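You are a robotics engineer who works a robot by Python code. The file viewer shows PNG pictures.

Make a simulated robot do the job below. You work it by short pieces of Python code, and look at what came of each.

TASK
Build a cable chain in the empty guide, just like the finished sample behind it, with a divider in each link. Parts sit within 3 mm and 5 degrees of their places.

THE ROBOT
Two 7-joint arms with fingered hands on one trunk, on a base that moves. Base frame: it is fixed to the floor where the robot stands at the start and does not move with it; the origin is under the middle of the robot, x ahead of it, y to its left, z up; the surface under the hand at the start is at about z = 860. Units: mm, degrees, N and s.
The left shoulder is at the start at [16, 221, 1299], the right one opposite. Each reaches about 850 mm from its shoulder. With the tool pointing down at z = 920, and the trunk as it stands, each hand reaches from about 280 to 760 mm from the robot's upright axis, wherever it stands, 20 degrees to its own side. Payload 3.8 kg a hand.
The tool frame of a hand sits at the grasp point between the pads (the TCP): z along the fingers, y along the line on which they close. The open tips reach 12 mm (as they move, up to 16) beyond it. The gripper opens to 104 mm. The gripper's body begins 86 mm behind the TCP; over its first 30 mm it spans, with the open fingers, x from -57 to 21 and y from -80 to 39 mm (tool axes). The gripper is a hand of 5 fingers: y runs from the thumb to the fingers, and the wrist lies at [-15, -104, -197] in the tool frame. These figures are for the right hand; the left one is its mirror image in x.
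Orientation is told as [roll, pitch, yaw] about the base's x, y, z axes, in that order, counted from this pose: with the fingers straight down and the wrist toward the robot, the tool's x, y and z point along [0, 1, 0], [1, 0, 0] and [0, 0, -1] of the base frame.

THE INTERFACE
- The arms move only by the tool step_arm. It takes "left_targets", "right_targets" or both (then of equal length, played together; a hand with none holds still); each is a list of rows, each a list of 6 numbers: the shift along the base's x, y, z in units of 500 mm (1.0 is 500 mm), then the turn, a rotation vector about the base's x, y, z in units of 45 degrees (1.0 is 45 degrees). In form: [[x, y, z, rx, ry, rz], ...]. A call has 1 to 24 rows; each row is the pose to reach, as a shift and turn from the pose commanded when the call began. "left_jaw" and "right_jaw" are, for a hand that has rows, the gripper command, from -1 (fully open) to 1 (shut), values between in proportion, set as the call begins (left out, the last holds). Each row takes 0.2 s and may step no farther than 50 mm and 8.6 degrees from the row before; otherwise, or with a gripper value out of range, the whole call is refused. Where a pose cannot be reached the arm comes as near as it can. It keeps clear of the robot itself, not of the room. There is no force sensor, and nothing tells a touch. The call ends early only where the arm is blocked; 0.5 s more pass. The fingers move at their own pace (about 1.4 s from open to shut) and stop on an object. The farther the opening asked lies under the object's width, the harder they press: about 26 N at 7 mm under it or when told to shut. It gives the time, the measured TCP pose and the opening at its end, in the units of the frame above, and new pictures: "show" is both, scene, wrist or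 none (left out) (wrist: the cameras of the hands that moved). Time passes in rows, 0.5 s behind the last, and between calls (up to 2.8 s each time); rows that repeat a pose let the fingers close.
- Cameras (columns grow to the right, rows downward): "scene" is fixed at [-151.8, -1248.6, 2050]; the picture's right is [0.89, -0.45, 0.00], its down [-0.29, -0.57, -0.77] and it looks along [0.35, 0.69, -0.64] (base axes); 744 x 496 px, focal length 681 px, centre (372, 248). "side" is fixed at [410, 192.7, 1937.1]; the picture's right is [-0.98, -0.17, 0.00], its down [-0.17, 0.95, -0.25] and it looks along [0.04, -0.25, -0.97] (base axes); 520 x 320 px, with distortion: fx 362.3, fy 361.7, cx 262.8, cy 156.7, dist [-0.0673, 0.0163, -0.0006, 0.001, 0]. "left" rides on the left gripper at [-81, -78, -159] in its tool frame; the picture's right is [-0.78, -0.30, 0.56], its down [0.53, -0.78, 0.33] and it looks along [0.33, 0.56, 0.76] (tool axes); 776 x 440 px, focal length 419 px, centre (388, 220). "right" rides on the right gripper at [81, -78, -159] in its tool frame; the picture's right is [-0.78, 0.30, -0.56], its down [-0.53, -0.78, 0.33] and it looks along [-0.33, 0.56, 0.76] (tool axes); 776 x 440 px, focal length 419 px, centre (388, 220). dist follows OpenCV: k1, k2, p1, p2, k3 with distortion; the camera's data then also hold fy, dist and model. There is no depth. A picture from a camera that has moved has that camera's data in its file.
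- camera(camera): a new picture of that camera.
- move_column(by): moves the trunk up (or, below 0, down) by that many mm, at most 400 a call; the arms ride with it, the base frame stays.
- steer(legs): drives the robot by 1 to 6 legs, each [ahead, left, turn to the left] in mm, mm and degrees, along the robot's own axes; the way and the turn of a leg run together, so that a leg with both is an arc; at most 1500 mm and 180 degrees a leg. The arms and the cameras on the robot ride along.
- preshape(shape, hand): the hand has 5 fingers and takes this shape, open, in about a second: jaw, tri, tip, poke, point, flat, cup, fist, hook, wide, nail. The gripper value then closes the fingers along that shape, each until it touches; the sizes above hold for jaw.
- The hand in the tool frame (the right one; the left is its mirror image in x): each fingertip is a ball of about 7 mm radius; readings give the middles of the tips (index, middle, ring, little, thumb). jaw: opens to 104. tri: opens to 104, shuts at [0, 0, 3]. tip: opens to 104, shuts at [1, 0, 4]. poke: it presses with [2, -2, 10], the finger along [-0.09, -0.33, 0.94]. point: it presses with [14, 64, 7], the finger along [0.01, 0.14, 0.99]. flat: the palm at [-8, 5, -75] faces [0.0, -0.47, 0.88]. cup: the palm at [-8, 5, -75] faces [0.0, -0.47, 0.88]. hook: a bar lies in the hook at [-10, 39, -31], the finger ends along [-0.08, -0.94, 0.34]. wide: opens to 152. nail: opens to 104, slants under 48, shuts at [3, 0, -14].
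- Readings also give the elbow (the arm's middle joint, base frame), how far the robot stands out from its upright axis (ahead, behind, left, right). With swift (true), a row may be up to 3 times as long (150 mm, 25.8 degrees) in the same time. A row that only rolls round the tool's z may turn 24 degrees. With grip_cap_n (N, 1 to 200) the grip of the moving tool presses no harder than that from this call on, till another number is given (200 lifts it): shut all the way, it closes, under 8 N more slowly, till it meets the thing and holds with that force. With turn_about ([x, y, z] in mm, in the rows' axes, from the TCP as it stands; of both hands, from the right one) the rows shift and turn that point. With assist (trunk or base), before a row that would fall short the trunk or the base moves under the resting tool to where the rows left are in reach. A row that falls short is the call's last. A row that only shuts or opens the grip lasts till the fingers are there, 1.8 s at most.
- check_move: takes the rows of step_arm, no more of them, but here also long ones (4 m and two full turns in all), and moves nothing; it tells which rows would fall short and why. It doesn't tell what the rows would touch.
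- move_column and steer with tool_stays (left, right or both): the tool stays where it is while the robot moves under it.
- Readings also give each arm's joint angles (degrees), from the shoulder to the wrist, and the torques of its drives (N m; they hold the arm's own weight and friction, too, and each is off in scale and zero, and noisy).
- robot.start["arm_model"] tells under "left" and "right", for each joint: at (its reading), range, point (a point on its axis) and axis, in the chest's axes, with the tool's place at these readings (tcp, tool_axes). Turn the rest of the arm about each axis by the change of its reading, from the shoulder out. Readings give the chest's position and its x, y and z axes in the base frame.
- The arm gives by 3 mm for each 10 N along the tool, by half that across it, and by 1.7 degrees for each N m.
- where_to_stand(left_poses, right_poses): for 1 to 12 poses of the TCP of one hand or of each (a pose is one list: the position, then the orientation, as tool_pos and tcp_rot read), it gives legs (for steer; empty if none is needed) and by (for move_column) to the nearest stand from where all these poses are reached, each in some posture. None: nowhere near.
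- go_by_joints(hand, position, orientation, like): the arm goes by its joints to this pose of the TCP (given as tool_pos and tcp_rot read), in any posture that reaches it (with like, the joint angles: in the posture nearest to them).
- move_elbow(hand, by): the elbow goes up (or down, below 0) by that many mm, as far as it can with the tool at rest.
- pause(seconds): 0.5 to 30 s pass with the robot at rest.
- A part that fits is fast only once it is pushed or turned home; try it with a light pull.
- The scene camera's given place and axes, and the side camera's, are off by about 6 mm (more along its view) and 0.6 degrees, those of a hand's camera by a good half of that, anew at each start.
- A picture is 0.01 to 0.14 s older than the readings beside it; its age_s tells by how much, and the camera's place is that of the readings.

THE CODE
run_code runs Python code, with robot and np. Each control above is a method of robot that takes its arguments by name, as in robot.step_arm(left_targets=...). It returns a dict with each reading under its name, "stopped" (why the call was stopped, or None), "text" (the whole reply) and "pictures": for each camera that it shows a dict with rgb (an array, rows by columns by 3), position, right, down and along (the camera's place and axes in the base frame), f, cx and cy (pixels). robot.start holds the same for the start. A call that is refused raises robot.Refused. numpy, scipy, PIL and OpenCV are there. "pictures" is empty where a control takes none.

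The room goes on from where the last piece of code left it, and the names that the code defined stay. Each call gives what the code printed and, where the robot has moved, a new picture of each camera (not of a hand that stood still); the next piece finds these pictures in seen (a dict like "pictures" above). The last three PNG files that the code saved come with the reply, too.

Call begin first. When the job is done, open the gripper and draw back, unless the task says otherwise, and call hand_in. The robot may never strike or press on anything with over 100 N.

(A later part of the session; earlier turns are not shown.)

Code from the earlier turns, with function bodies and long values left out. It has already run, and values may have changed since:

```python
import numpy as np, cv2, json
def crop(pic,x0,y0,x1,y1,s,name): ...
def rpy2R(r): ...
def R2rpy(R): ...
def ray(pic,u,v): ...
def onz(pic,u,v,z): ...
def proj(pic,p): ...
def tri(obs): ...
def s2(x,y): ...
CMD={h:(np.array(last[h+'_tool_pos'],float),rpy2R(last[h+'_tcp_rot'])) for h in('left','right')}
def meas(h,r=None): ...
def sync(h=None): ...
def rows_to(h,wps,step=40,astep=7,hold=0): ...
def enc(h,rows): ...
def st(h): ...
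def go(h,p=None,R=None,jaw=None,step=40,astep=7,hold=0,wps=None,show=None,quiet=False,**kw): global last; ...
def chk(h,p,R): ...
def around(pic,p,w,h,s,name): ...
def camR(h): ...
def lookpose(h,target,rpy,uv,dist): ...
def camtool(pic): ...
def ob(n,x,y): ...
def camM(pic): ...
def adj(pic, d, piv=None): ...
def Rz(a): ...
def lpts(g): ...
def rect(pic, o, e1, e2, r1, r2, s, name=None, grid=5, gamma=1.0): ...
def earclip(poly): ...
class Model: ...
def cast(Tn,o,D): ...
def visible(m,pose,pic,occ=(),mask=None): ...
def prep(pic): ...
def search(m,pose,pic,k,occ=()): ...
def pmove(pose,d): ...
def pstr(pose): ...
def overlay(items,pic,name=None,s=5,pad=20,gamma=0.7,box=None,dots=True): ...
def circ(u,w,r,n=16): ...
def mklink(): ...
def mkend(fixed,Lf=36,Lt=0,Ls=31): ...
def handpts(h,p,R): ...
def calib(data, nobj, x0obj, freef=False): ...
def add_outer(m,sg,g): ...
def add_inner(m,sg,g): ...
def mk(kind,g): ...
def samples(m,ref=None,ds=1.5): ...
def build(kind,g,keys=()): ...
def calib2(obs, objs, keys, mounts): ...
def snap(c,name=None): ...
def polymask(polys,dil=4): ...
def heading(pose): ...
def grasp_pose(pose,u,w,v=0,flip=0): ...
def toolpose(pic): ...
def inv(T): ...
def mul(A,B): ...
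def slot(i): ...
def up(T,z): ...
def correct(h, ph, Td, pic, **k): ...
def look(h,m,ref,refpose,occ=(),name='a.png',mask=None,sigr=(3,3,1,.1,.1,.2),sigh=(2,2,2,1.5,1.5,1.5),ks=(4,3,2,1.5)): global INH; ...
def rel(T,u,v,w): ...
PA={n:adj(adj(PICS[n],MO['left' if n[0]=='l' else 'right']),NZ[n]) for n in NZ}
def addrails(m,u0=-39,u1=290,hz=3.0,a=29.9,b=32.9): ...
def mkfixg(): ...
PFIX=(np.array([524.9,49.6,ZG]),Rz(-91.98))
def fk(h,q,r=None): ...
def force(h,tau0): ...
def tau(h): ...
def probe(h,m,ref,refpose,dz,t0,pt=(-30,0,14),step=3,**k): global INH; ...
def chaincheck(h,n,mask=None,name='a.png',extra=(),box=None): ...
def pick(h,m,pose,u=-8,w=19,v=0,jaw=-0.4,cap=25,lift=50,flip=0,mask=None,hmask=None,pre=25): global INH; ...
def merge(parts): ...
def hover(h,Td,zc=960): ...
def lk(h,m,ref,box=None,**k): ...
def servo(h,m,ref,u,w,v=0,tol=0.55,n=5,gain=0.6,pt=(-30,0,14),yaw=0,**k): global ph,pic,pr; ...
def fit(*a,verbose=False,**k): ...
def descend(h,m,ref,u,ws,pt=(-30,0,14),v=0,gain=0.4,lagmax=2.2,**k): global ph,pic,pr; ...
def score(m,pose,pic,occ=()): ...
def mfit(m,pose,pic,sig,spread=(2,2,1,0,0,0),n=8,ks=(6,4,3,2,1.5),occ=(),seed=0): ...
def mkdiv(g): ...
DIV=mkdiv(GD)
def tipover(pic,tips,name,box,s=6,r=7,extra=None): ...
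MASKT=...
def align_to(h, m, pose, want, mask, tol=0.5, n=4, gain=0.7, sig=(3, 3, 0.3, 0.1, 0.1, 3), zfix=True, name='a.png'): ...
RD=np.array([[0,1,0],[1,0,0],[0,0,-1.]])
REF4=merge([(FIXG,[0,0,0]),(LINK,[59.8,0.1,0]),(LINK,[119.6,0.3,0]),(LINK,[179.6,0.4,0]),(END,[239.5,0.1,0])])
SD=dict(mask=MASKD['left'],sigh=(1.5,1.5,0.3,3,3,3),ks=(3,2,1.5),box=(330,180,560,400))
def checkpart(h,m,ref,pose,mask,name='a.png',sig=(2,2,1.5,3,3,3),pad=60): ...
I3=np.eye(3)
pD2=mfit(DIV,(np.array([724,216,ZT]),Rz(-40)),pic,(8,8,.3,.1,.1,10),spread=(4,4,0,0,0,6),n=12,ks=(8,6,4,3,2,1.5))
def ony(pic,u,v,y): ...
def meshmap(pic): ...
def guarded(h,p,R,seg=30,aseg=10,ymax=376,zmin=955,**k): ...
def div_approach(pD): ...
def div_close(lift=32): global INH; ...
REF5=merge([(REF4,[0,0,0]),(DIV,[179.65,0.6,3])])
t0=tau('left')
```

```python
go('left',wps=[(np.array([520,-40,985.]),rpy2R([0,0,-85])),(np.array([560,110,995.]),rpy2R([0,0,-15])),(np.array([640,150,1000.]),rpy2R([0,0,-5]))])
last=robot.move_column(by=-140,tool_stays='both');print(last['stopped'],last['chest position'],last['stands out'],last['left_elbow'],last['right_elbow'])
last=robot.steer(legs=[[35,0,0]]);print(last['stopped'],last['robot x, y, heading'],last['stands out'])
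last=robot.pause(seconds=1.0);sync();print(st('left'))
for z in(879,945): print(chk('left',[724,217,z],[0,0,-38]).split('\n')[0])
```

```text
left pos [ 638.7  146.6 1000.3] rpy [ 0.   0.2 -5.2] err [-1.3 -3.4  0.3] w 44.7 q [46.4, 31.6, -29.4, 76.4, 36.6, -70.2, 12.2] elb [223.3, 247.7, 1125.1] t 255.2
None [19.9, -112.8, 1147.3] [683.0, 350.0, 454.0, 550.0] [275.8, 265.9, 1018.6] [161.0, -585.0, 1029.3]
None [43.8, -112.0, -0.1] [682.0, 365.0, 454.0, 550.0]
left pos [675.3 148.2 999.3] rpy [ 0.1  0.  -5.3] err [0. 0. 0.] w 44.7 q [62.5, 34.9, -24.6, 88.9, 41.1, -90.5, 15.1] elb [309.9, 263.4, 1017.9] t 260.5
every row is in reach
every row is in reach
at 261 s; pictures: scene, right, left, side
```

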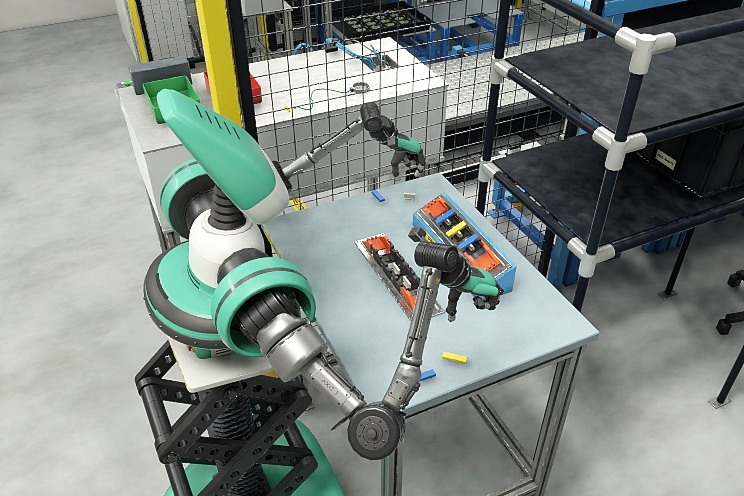

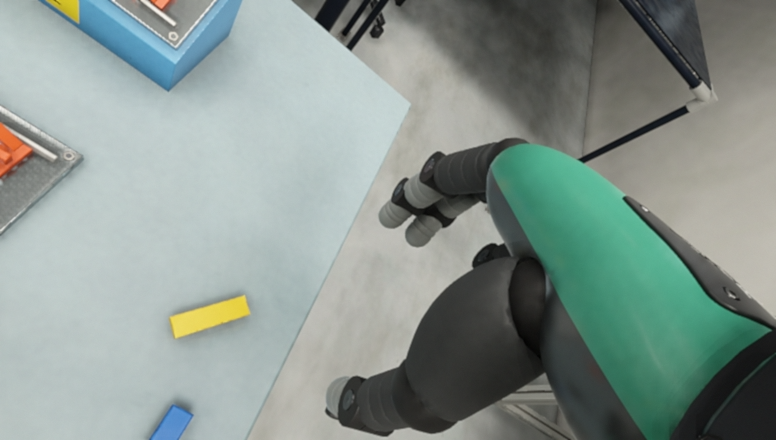

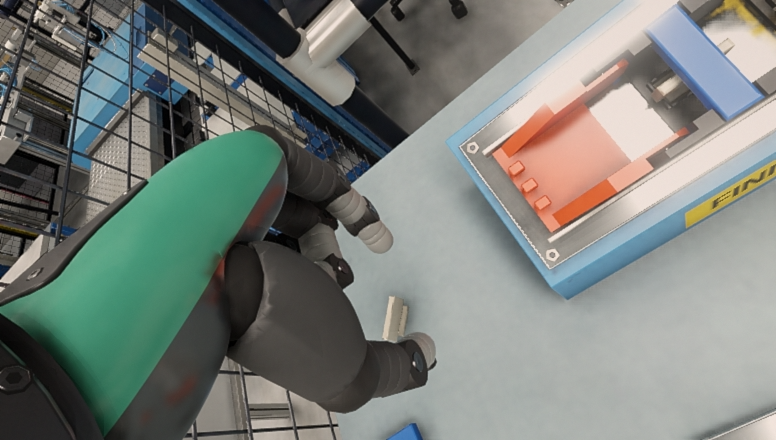

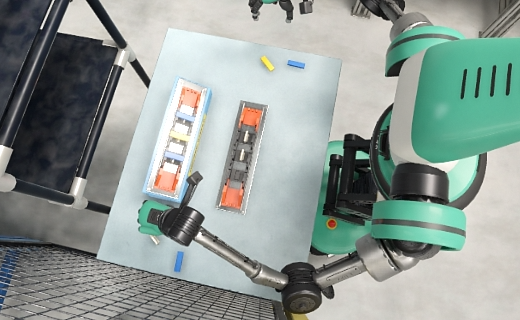

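```python
gR=rpy2R([0,0,heading(pD2)]);gp=pD2[0]+[0,0,15.5]-gR@[1.2,0,0]
ok=guarded('left',[722,180,995],[0,0,-12]) and guarded('left',gp+[0,0,65],gR,jaw=0.0)
pic=snap('left');pic['mask']=MASKT['left']
pD2=mfit(DIV,pD2,pic,(8,8,.3,.1,.1,10),spread=(2,2,0,0,0,3),n=6,ks=(6,4,3,2,1.5));overlay([(DIV,pD2)],pic,'a.png',pad=40);print(ok)
```

```text
[699. 164. 997.] elbow [321.6, 257.0, 1029.8] ymax 335
[722. 180. 995.] elbow [329.0, 247.6, 1045.3] ymax 324
left pos [720.3 179.8 997.4] rpy [  0.2   0.3 -11.9] err [-1.7 -0.2  2.4] w 44.7 q [69.9, 32.0, -25.1, 70.3, 45.0, -84.1, -1.0] elb [329.0, 247.6, 1045.3] t 262.3
[722. 192. 978.] elbow [329.1, 253.5, 1042.7] ymax 325
[723. 204. 961.] elbow [327.4, 252.9, 1046.2] ymax 322
[723. 216. 944.] elbow [337.8, 248.2, 1056.1] ymax 346
left pos [723.  214.9 945.3] rpy [  0.1   0.1 -38. ] err [-0.03 -1.03  0.89] w 51.6 q [71.9, 31.5, -22.3, 51.4, 60.3, -81.6, -39.9] elb [337.8, 248.2, 1056.1] t 264.8
scores [np.float64(0.46), np.float64(0.46), np.float64(0.46), np.float64(0.46), np.float64(0.28), np.float64(0.28)] c [723.07 215.69 863.91] rpy [  0.     0.   -38.44]
a.png origin 400 246 scale 5
True
at 265 s; pictures: scene, left, side, a.png
```

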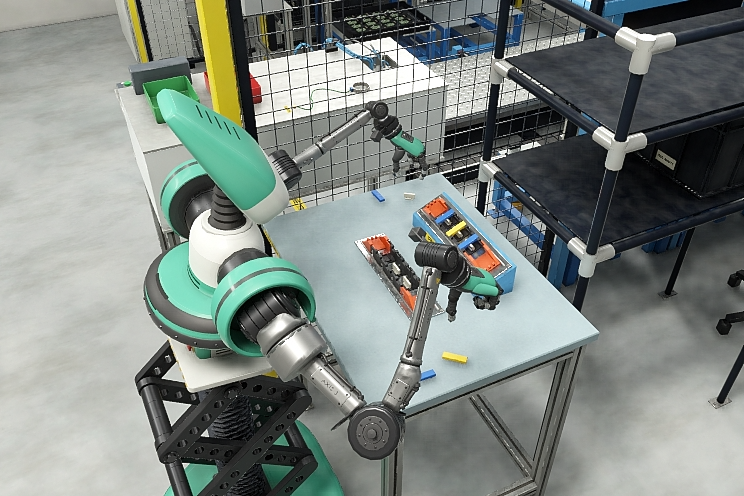

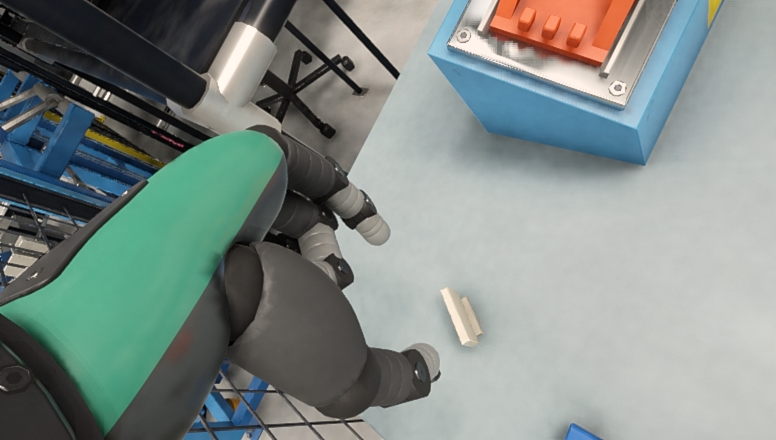

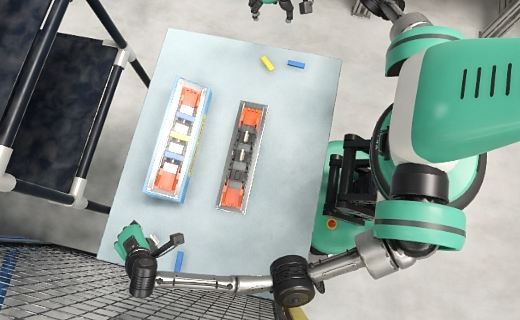

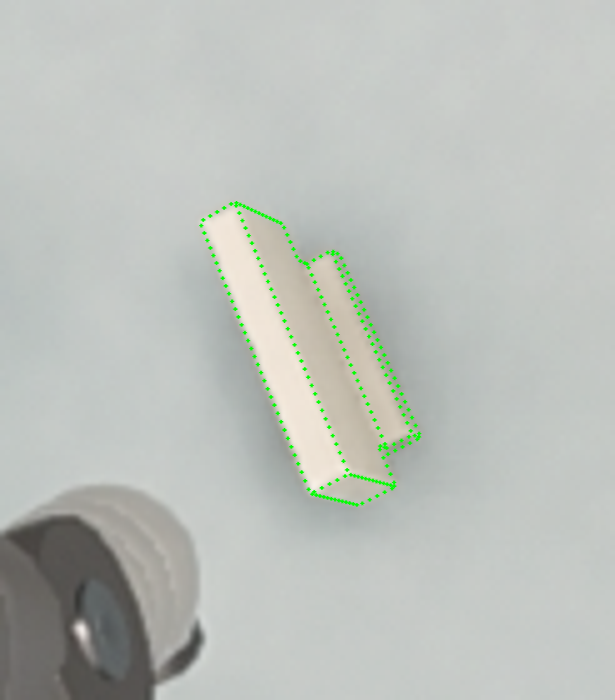

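```python
p=div_approach(pD2)
```

```text
left pos [721.3 215.7 903.8] rpy [  0.    0.  -38.5] err [-1.02  0.95  1.39] w 51.6 q [67.9, 31.0, -21.8, 50.8, 60.6, -78.0, -42.3] elb [330.1, 250.6, 1036.0] t 266.2
part c [723.54 215.34 863.9 ] rpy [  0.     0.   -38.59] score 0.43 e(tool) [ 2.63 -0.04  3.09] [-0.1  -0.02 -0.08]
part c [722.91 217.92 863.9 ] rpy [  0.    -0.   -38.51] score 0.44 e(tool) [ 0.61 -0.29 -0.81] [-0.15 -0.08 -0.08]
part c [722.31 216.23 863.9 ] rpy [  0.    -0.   -38.43] score 0.43 e(tool) [-0.21  0.09  0.63] [ 0.   -0.04  0.04]
left pos [722.  216.8 879.1] rpy [  0.    0.  -38.5] err [-1.56  0.13  0.01] w 51.6 q [66.4, 30.3, -21.6, 48.7, 60.6, -75.6, -44.4] elb [327.9, 245.5, 1028.5] t 268.3
part c [722.65 216.61 863.89] rpy [  0.    -0.   -38.57] score 0.46 e(tool) [ 0.1   0.17 -0.01] [-0.07 -0.12 -0.04]
a.png origin 330 200 scale 5.785714285714286
at 269 s; pictures: scene, left, side, a.png
```

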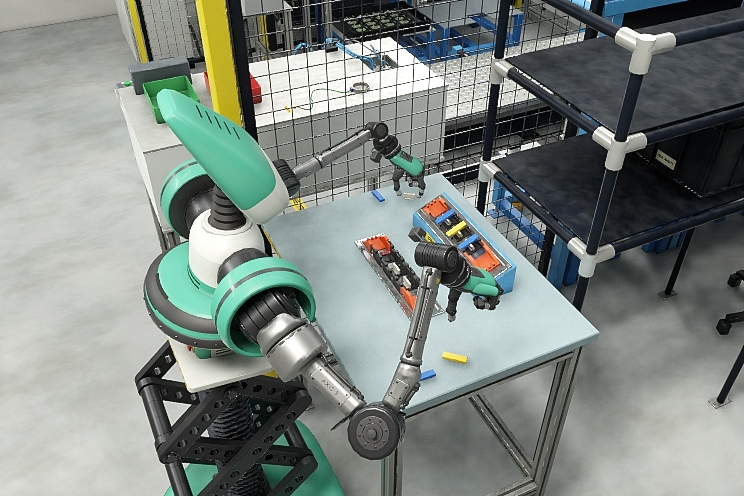

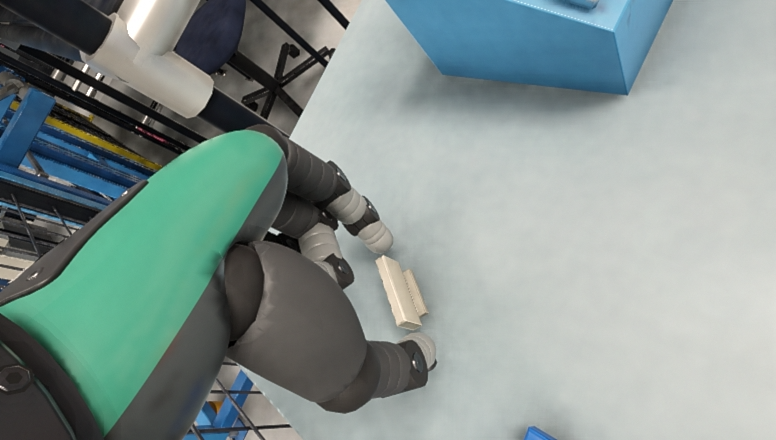

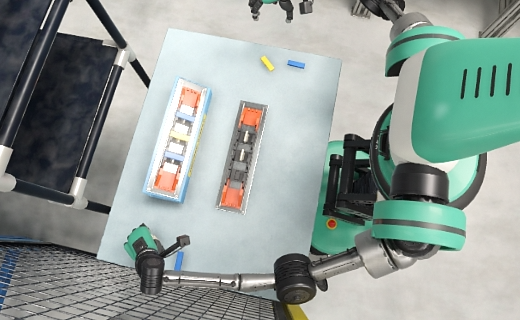

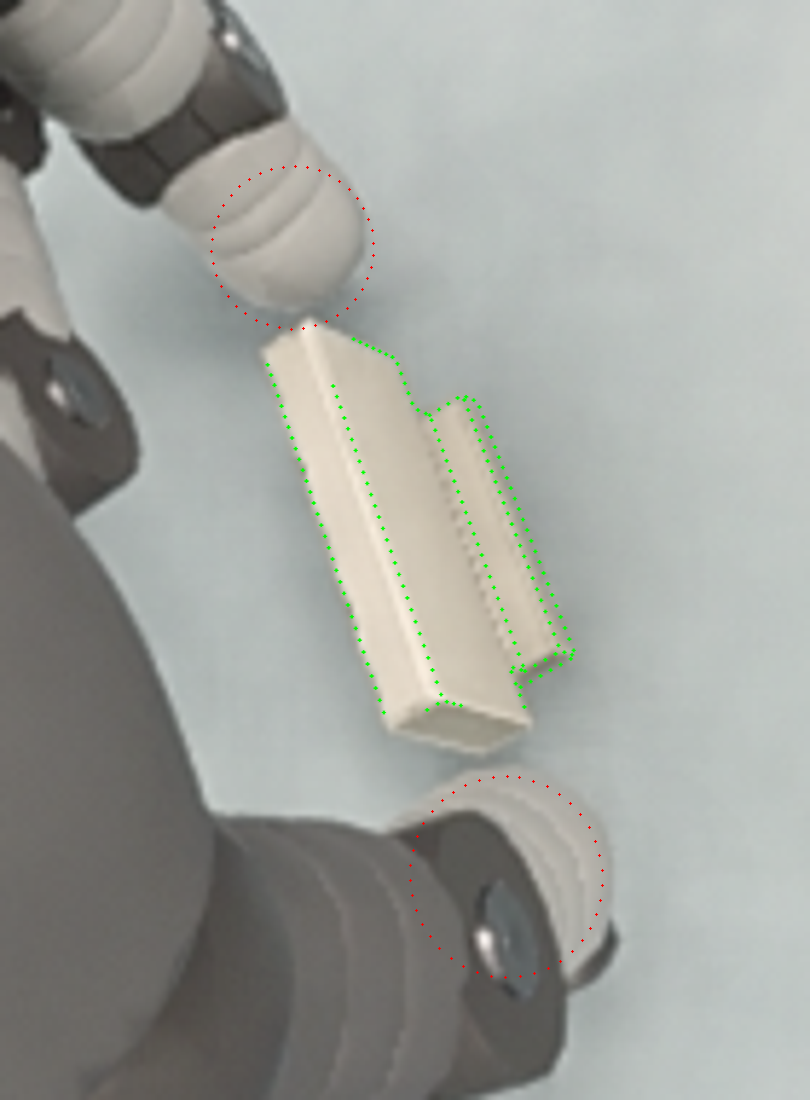

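```python
if div_close():
    if guarded('left',CMD['left'][0]+[0,0,60],CMD['left'][1],seg=60) and guarded('left',[655,145,1005],[0,0,-8],seg=40):
        last=robot.move_column(by=140,tool_stays='both');print(last['stopped'],last['chest position'],last['stands out'])
        last=robot.pause(seconds=0.5);print(st('left'));print(st('right'))
```

```text
left pos [722.  217.  879.5] rpy [  0.    0.  -38.5] err [-1.56  0.33  0.41] w 30.7 q [66.4, 30.4, -21.6, 48.8, 60.6, -75.6, -44.4] elb [327.9, 245.5, 1028.5] t 271.5
[[0.0, 22.6, 3.8], [8.3, -4.4, -57.4], [25.0, -6.1, -63.7], [36.8, -6.0, -70.0], [-0.1, -22.6, 3.3]]
left pos [721.5 216.4 912.8] rpy [  0.    0.  -38.5] err [-2.06 -0.27  1.71] w 30.7 q [68.9, 30.9, -21.6, 50.4, 60.3, -78.9, -42.2] elb [332.6, 245.2, 1037.8] t 272.8
scores [np.float64(0.49), np.float64(0.49), np.float64(0.49), np.float64(0.49), np.float64(0.48), np.float64(0.47), np.float64(0.43), np.float64(0.25)] c [722.99 215.44 898.65] rpy [  3.02   0.73 -38.75]
c [ 2.09 -0.13 15.49] rpy [-177.06   -0.67   90.29]
a.png origin 336 218 scale 8
[724. 217. 971.] elbow [341.5, 250.1, 1067.6] ymax 347
left pos [722.2 216.  972.1] rpy [  0.    0.  -38.5] err [-1.36 -0.67  1.01] w 30.7 q [75.0, 31.1, -21.7, 50.5, 59.6, -84.6, -39.8] elb [341.5, 250.1, 1067.6] t 273.9
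[706. 199. 980.] elbow [323.8, 260.3, 1040.5] ymax 329
[689. 181. 988.] elbow [314.2, 270.0, 1030.0] ymax 344
[672. 163. 997.] elbow [299.5, 273.6, 1022.7] ymax 351
[ 655.  145. 1005.] elbow [302.7, 274.9, 1017.2] ymax 352
left pos [ 654.8  144.3 1006.3] rpy [ 0.2 -0.4 -7.9] err [-0.2 -0.7  1.3] w 31.0 q [60.6, 37.0, -23.3, 94.0, 44.0, -92.0, 14.7] elb [302.7, 274.9, 1017.2] t 277.3
None [20.0, -114.1, 1289.3] [658.0, 365.0, 451.0, 534.0]
left pos [ 654.5  143.5 1006.6] rpy [ 0.2 -0.2 -8.3] err [-0.5 -1.5  1.6] w 31.2 q [43.5, 34.5, -28.3, 82.9, 38.9, -71.7, 11.4] elb [245.3, 259.7, 1118.0] t 280.6
right pos [ 493.3 -431.2 1058.5] rpy [ 0.3 -0.1  0. ] err [-0.1 -0.2  0.3] w 73.2 q [10.1, 53.2, 0.1, 123.0, 45.4, -83.3, 26.0] elb [113.9, -569.4, 1120.2] t 280.6
at 281 s; pictures: scene, left, side, a.png
```

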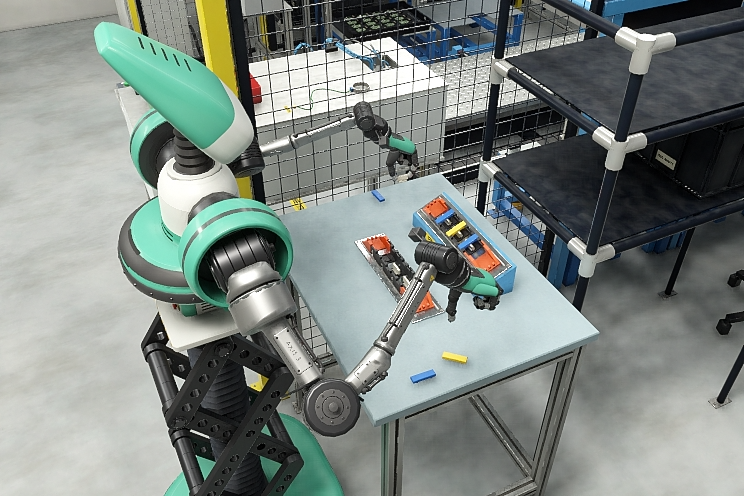

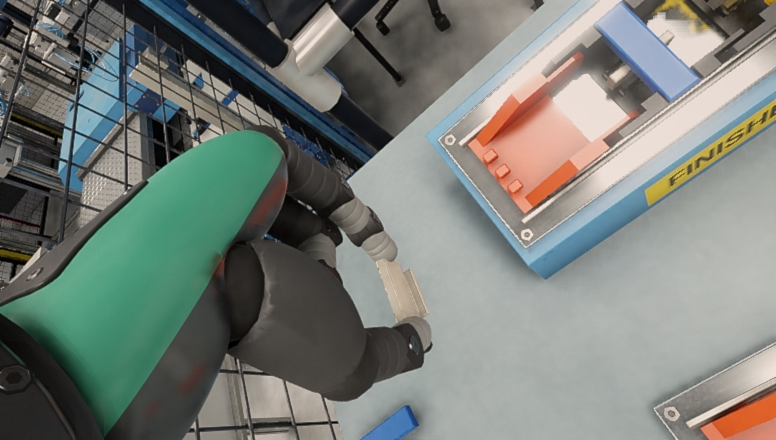

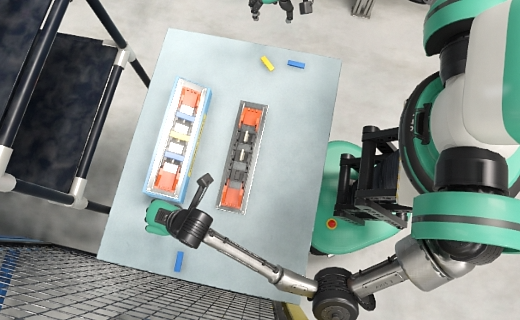

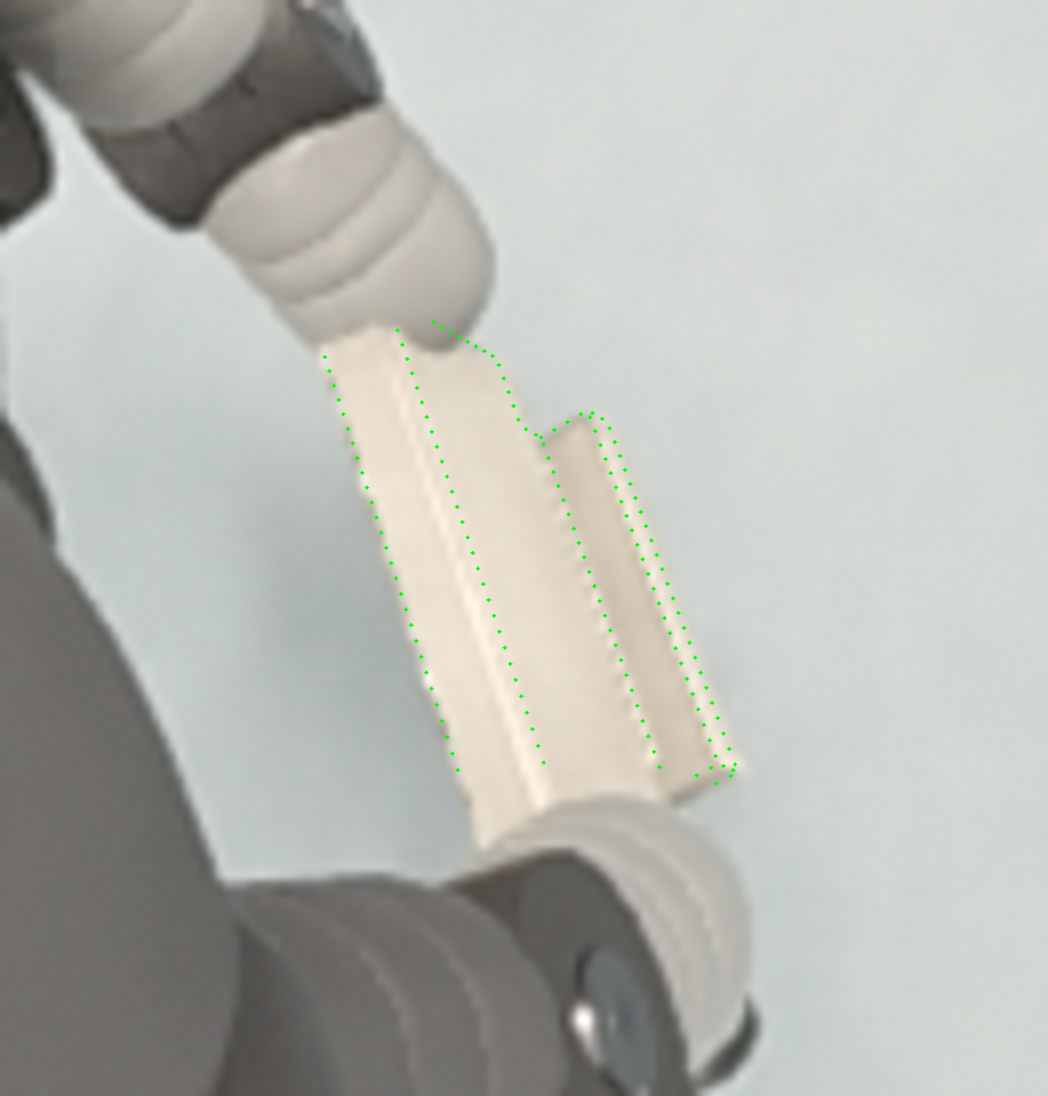

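```python
REF6=merge([(REF5,[0,0,0]),(DIV,[119.9,-0.3,3])])
INH=(np.array([1.4,0.0,15.5]),RD)
ok=guarded('left',[570,50,1005],[0,0,-15],seg=50,aseg=20) and guarded('left',[525,-10,965],[0,0,-88],seg=50,aseg=20)
if ok:
    hover('left',rel(PFIX,59.8,0.1,38),zc=950)
    pic,ph,pr=lk('left',DIV,REF6,**SD)
    print(servo('left',DIV,REF6,59.8,22,v=0.1,pt=(0,0,0),tol=0.8,n=2,**SD))
    print(servo('left',DIV,REF6,59.8,9,v=0.1,pt=(0,0,0),tol=0.6,n=4,**SD))
```

```text
[ 627.  113. 1005.] elbow [236.7, 260.3, 1111.0] ymax 343
[ 598.   82. 1005.] elbow [222.6, 266.2, 1100.5] ymax 346
[ 570.   50. 1005.] elbow [213.9, 260.9, 1093.4] ymax 344
left pos [ 570.    49.1 1009.3] rpy [  0.1   0.1 -15. ] err [ 0.  -0.9  4.3] w 31.2 q [34.3, 35.3, -31.1, 106.0, 35.2, -78.9, 21.5] elb [213.9, 260.9, 1093.4] t 284.1
[559.  35. 995.] elbow [213.2, 268.4, 1100.1] ymax 352
[548.  20. 985.] elbow [216.1, 267.9, 1100.8] ymax 350
[536.   5. 975.] elbow [227.7, 259.7, 1101.1] ymax 340
[525. -10. 965.] elbow [246.1, 241.0, 1108.5] ymax 323
left pos [524.7 -12.6 966.7] rpy [  0.1   0.1 -87.9] err [-0.3 -2.6  1.7] w 31.3 q [42.3, 30.9, -38.2, 86.7, 77.4, -82.4, -55.4] elb [246.1, 241.0, 1108.5] t 289.1
left pos [520.8 -11.7 924.7] rpy [  0.2  -0.1 -92.1] err [-0.73 -1.58  1.  ] w 31.3 q [40.3, 29.5, -39.7, 81.9, 77.4, -80.7, -63.3] elb [241.5, 233.4, 1096.8] t 290.2
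rel c [61.88 -0.21 39.28] rpy [ 0.24 -0.15  0.17] | inhand c [ 1.76 -0.62 15.5 ] rpy [179.98   0.21  89.86]
a.png origin 330 180 scale 5
rel c [60.02  0.16 22.47] rpy [-0.16 -0.14  0.17] | inhand c [ 1.72 -0.7  15.5 ] rpy [179.64   0.22  89.92]
a.png origin 330 180 scale 5
True
rel c [59.99  0.23  9.57] rpy [-0.17  0.02 -0.24] | inhand c [ 1.68 -0.77 15.5 ] rpy [179.61   0.09  90.35]
a.png origin 330 180 scale 5
True
at 293 s; pictures: scene, left, side, a.png
```

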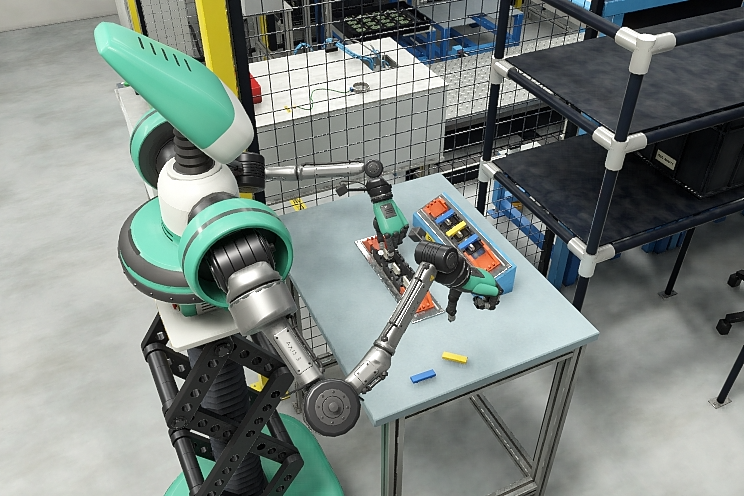

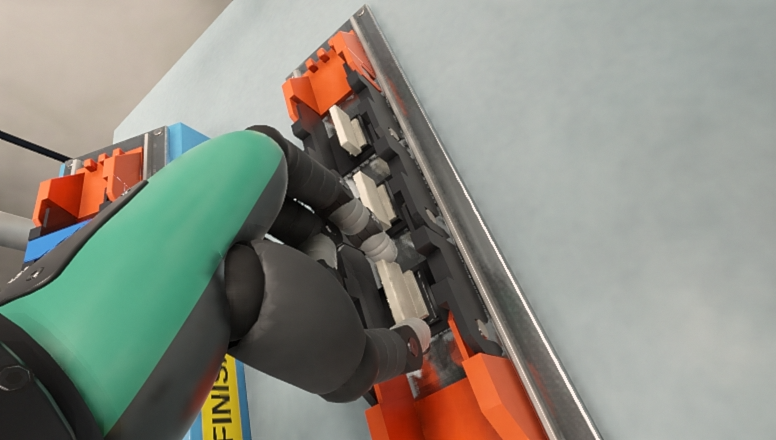

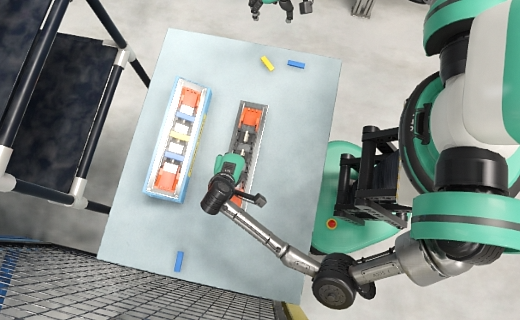

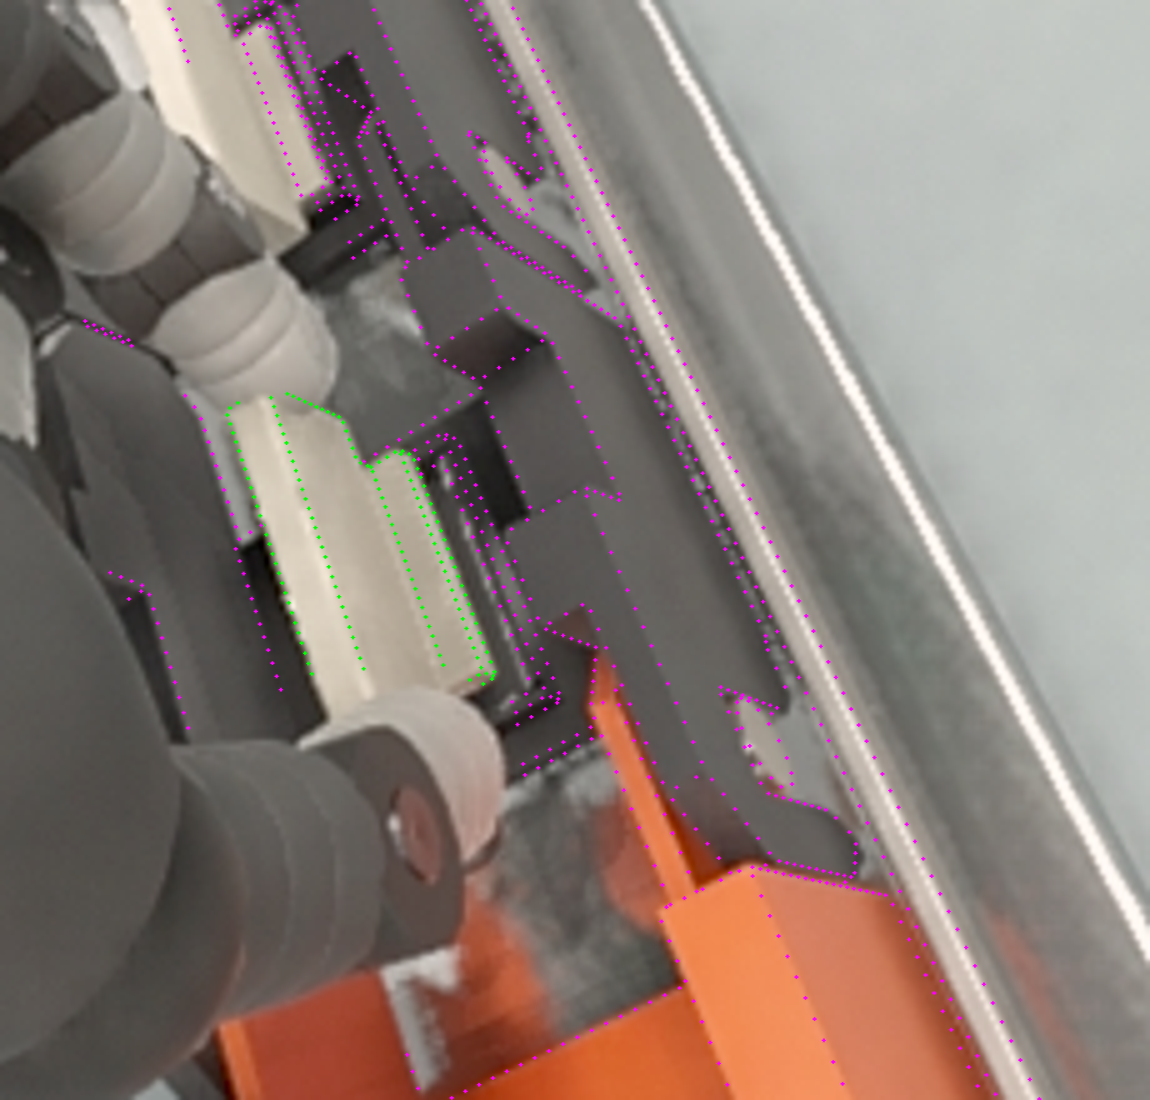

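```python
t0=tau('left')
for dz in(-3,-2.5,-2.5):
    go('left',CMD['left'][0]+[0,0,dz],step=2,quiet=True)
    pic,ph,pr=lk('left',DIV,REF6,**SD);print(CMD['left'][0],'F',force('left',t0))
if mul(inv(pr),ph)[0][2]<3.8:
    go('left',CMD['left'][0]+[0,0,-3],step=2,quiet=True);print('F',force('left',t0))
    go('left',CMD['left'][0]+[0,0,2.7],step=3,quiet=True)
    go('left',jaw=0.17,hold=3)
    go('left',CMD['left'][0]+[0,0,40],step=8)
    d1=checkpart('left',DIV,REF6,(np.array([59.9,0.1,3]),I3),MASKT['left'],pad=70)
```

```text
rel c [59.61  0.05  6.28] rpy [ 0.14 -0.02 -0.13] | inhand c [ 1.85 -0.57 15.51] rpy [179.91   0.12  90.23]
a.png origin 330 180 scale 5
[521.73  -8.82 889.96] F [-0.4   0.07  0.12]
rel c [60.26  0.07  3.77] rpy [-0.46 -0.05 -0.19] | inhand c [ 1.64 -0.61 15.51] rpy [179.44   0.07  90.26]
a.png origin 330 180 scale 5
[521.73  -8.82 887.46] F [-0.26  1.08  1.44]
rel c [60.4   0.61  2.5 ] rpy [-0.3  -0.07 -0.22] | inhand c [ 2.25 -0.34 15.5 ] rpy [179.43   0.09  90.32]
a.png origin 330 180 scale 5
[521.73  -8.82 884.96] F [-0.75  0.57 -1.79]
F [-0.19 -0.02 -4.16]
left pos [523.3 -10.1 886.6] rpy [  0.2  -0.1 -92. ] err [ 1.57 -1.28  1.94] w 44.0 q [38.6, 27.9, -40.6, 77.0, 76.4, -77.5, -67.8] elb [237.4, 225.9, 1090.4] t 298.4
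left pos [522.1 -10.1 926.9] rpy [  0.2  -0.1 -92. ] err [ 0.37 -1.28  2.24] w 44.0 q [40.4, 29.4, -39.3, 82.0, 77.3, -81.1, -63.3] elb [243.2, 231.6, 1098.6] t 299.8
scores [np.float64(0.62), np.float64(0.62), np.float64(0.62), np.float64(0.61), np.float64(0.13)] c [521.62  -9.8  874.7 ] rpy [ -0.31  -0.97 -92.43]
rel c [59.91  0.58  3.04] rpy [-0.27 -0.94 -0.45]
a.png origin 357 241 scale 7
at 300 s; pictures: scene, left, side, a.png
```

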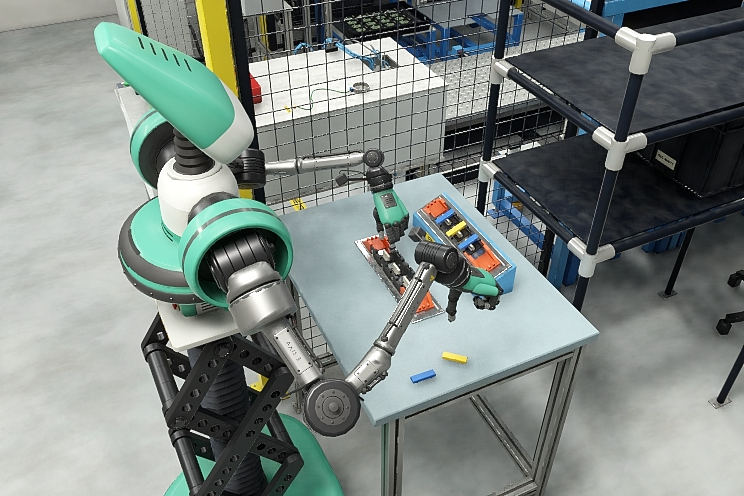

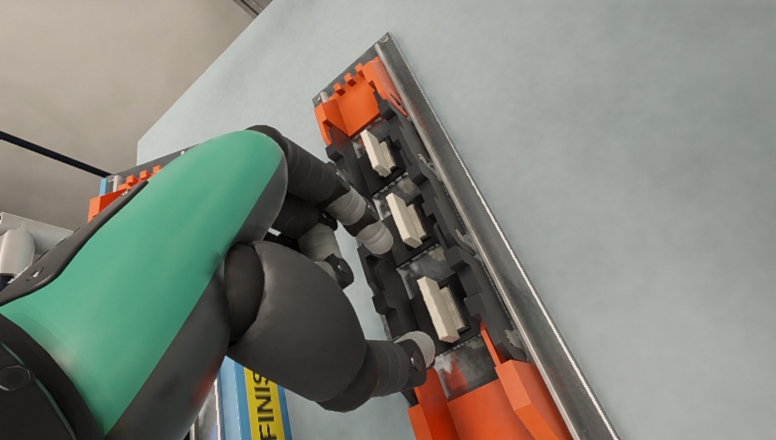

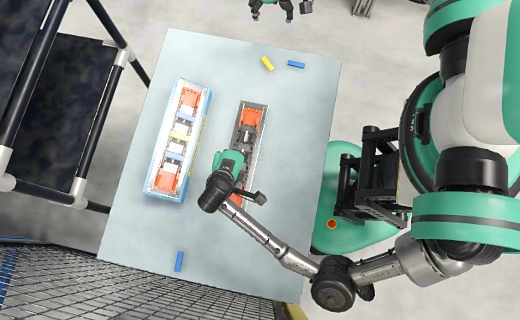

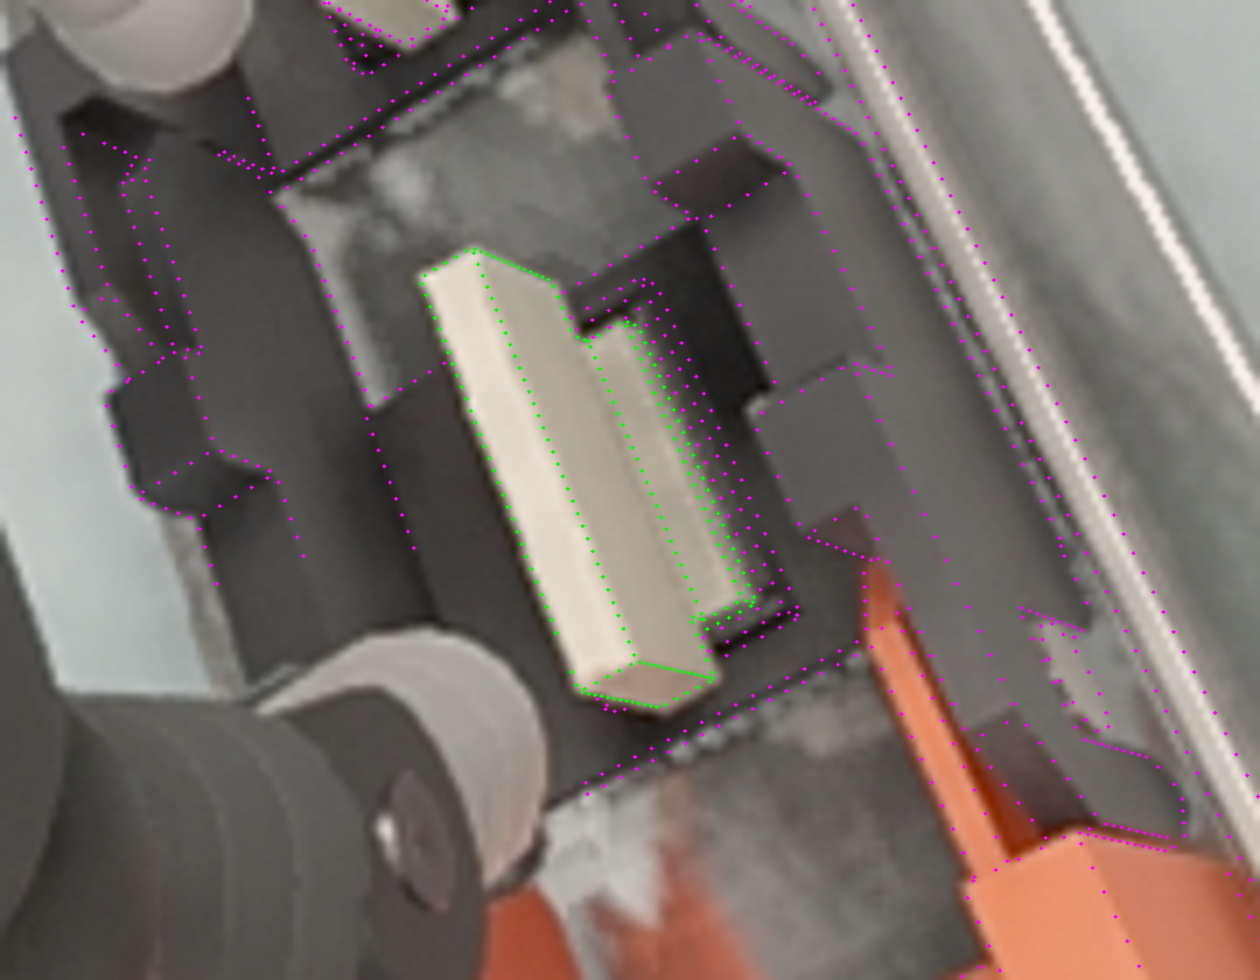

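```python
guarded('left',[545,20,995],[0,0,-60],seg=50,aseg=20) and guarded('left',[610,150,1005],[0,0,-5],seg=50,aseg=20)
go('right',[470,-440,990],[0,0,0]);go('right',[470,-445,925],[0,0,0])
a=snap('right','rb1')
go('right',[445,-475,925],[0,0,35]);b=snap('right','rb2')
PA3=PA['r3']
around(a,[497,-393,870],150,120,8,'a.png');around(b,[497,-393,870],150,120,8,'b.png');around(PA3,[497,-393,870],150,120,8,'c.png')
```

```text
[533.   6. 960.] elbow [231.3, 252.9, 1099.4] ymax 335
[545.  20. 995.] elbow [226.9, 267.2, 1111.8] ymax 351
left pos [544.9  19.6 997.6] rpy [  0.    0.1 -59.8] err [-0.1 -0.4  2.6] w 44.0 q [38.4, 37.0, -33.6, 97.1, 66.9, -74.9, -26.6] elb [226.9, 267.2, 1111.8] t 302.4
[567.  63. 998.] elbow [216.1, 282.0, 1112.5] ymax 365
[ 588.  107. 1002.] elbow [205.8, 290.4, 1117.4] ymax 371
[ 610.  150. 1005.] elbow [209.7, 289.4, 1113.6] ymax 368
left pos [ 610.4  150.7 1008.5] rpy [-0.2  0.  -4.7] err [0.4 0.7 3.5] w 44.0 q [35.7, 40.9, -26.4, 95.8, 38.5, -74.0, 20.2] elb [209.7, 289.4, 1113.6] t 306.3
right pos [ 471.3 -441.6  990. ] rpy [-0.1  0.   0. ] err [ 1.3 -1.6  0. ] w 73.2 q [-5.2, 51.4, 4.2, 123.6, 40.0, -73.2, 24.1] elb [65.5, -563.7, 1107.2] t 307.2
right pos [ 469.7 -445.5  925.7] rpy [-0.2  0.1  0. ] err [-0.3 -0.5  0.7] w 73.2 q [-9.5, 48.1, 0.9, 118.2, 34.6, -64.3, 22.2] elb [51.5, -554.3, 1090.4] t 308.1
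right pos [ 446.8 -475.   925.8] rpy [ 0.1 -0.5 34.8] err [1.8 0.  0.8] w 73.2 q [-17.0, 60.2, 8.6, 108.9, 76.4, -54.3, -28.5] elb [40.8, -590.7, 1148.1] t 309.5
a.png origin 191 167 scale 8
b.png origin 253 105 scale 8
c.png origin 326 273 scale 8
at 309 s; pictures: scene, right, left, side, a.png, b.png, c.png
```

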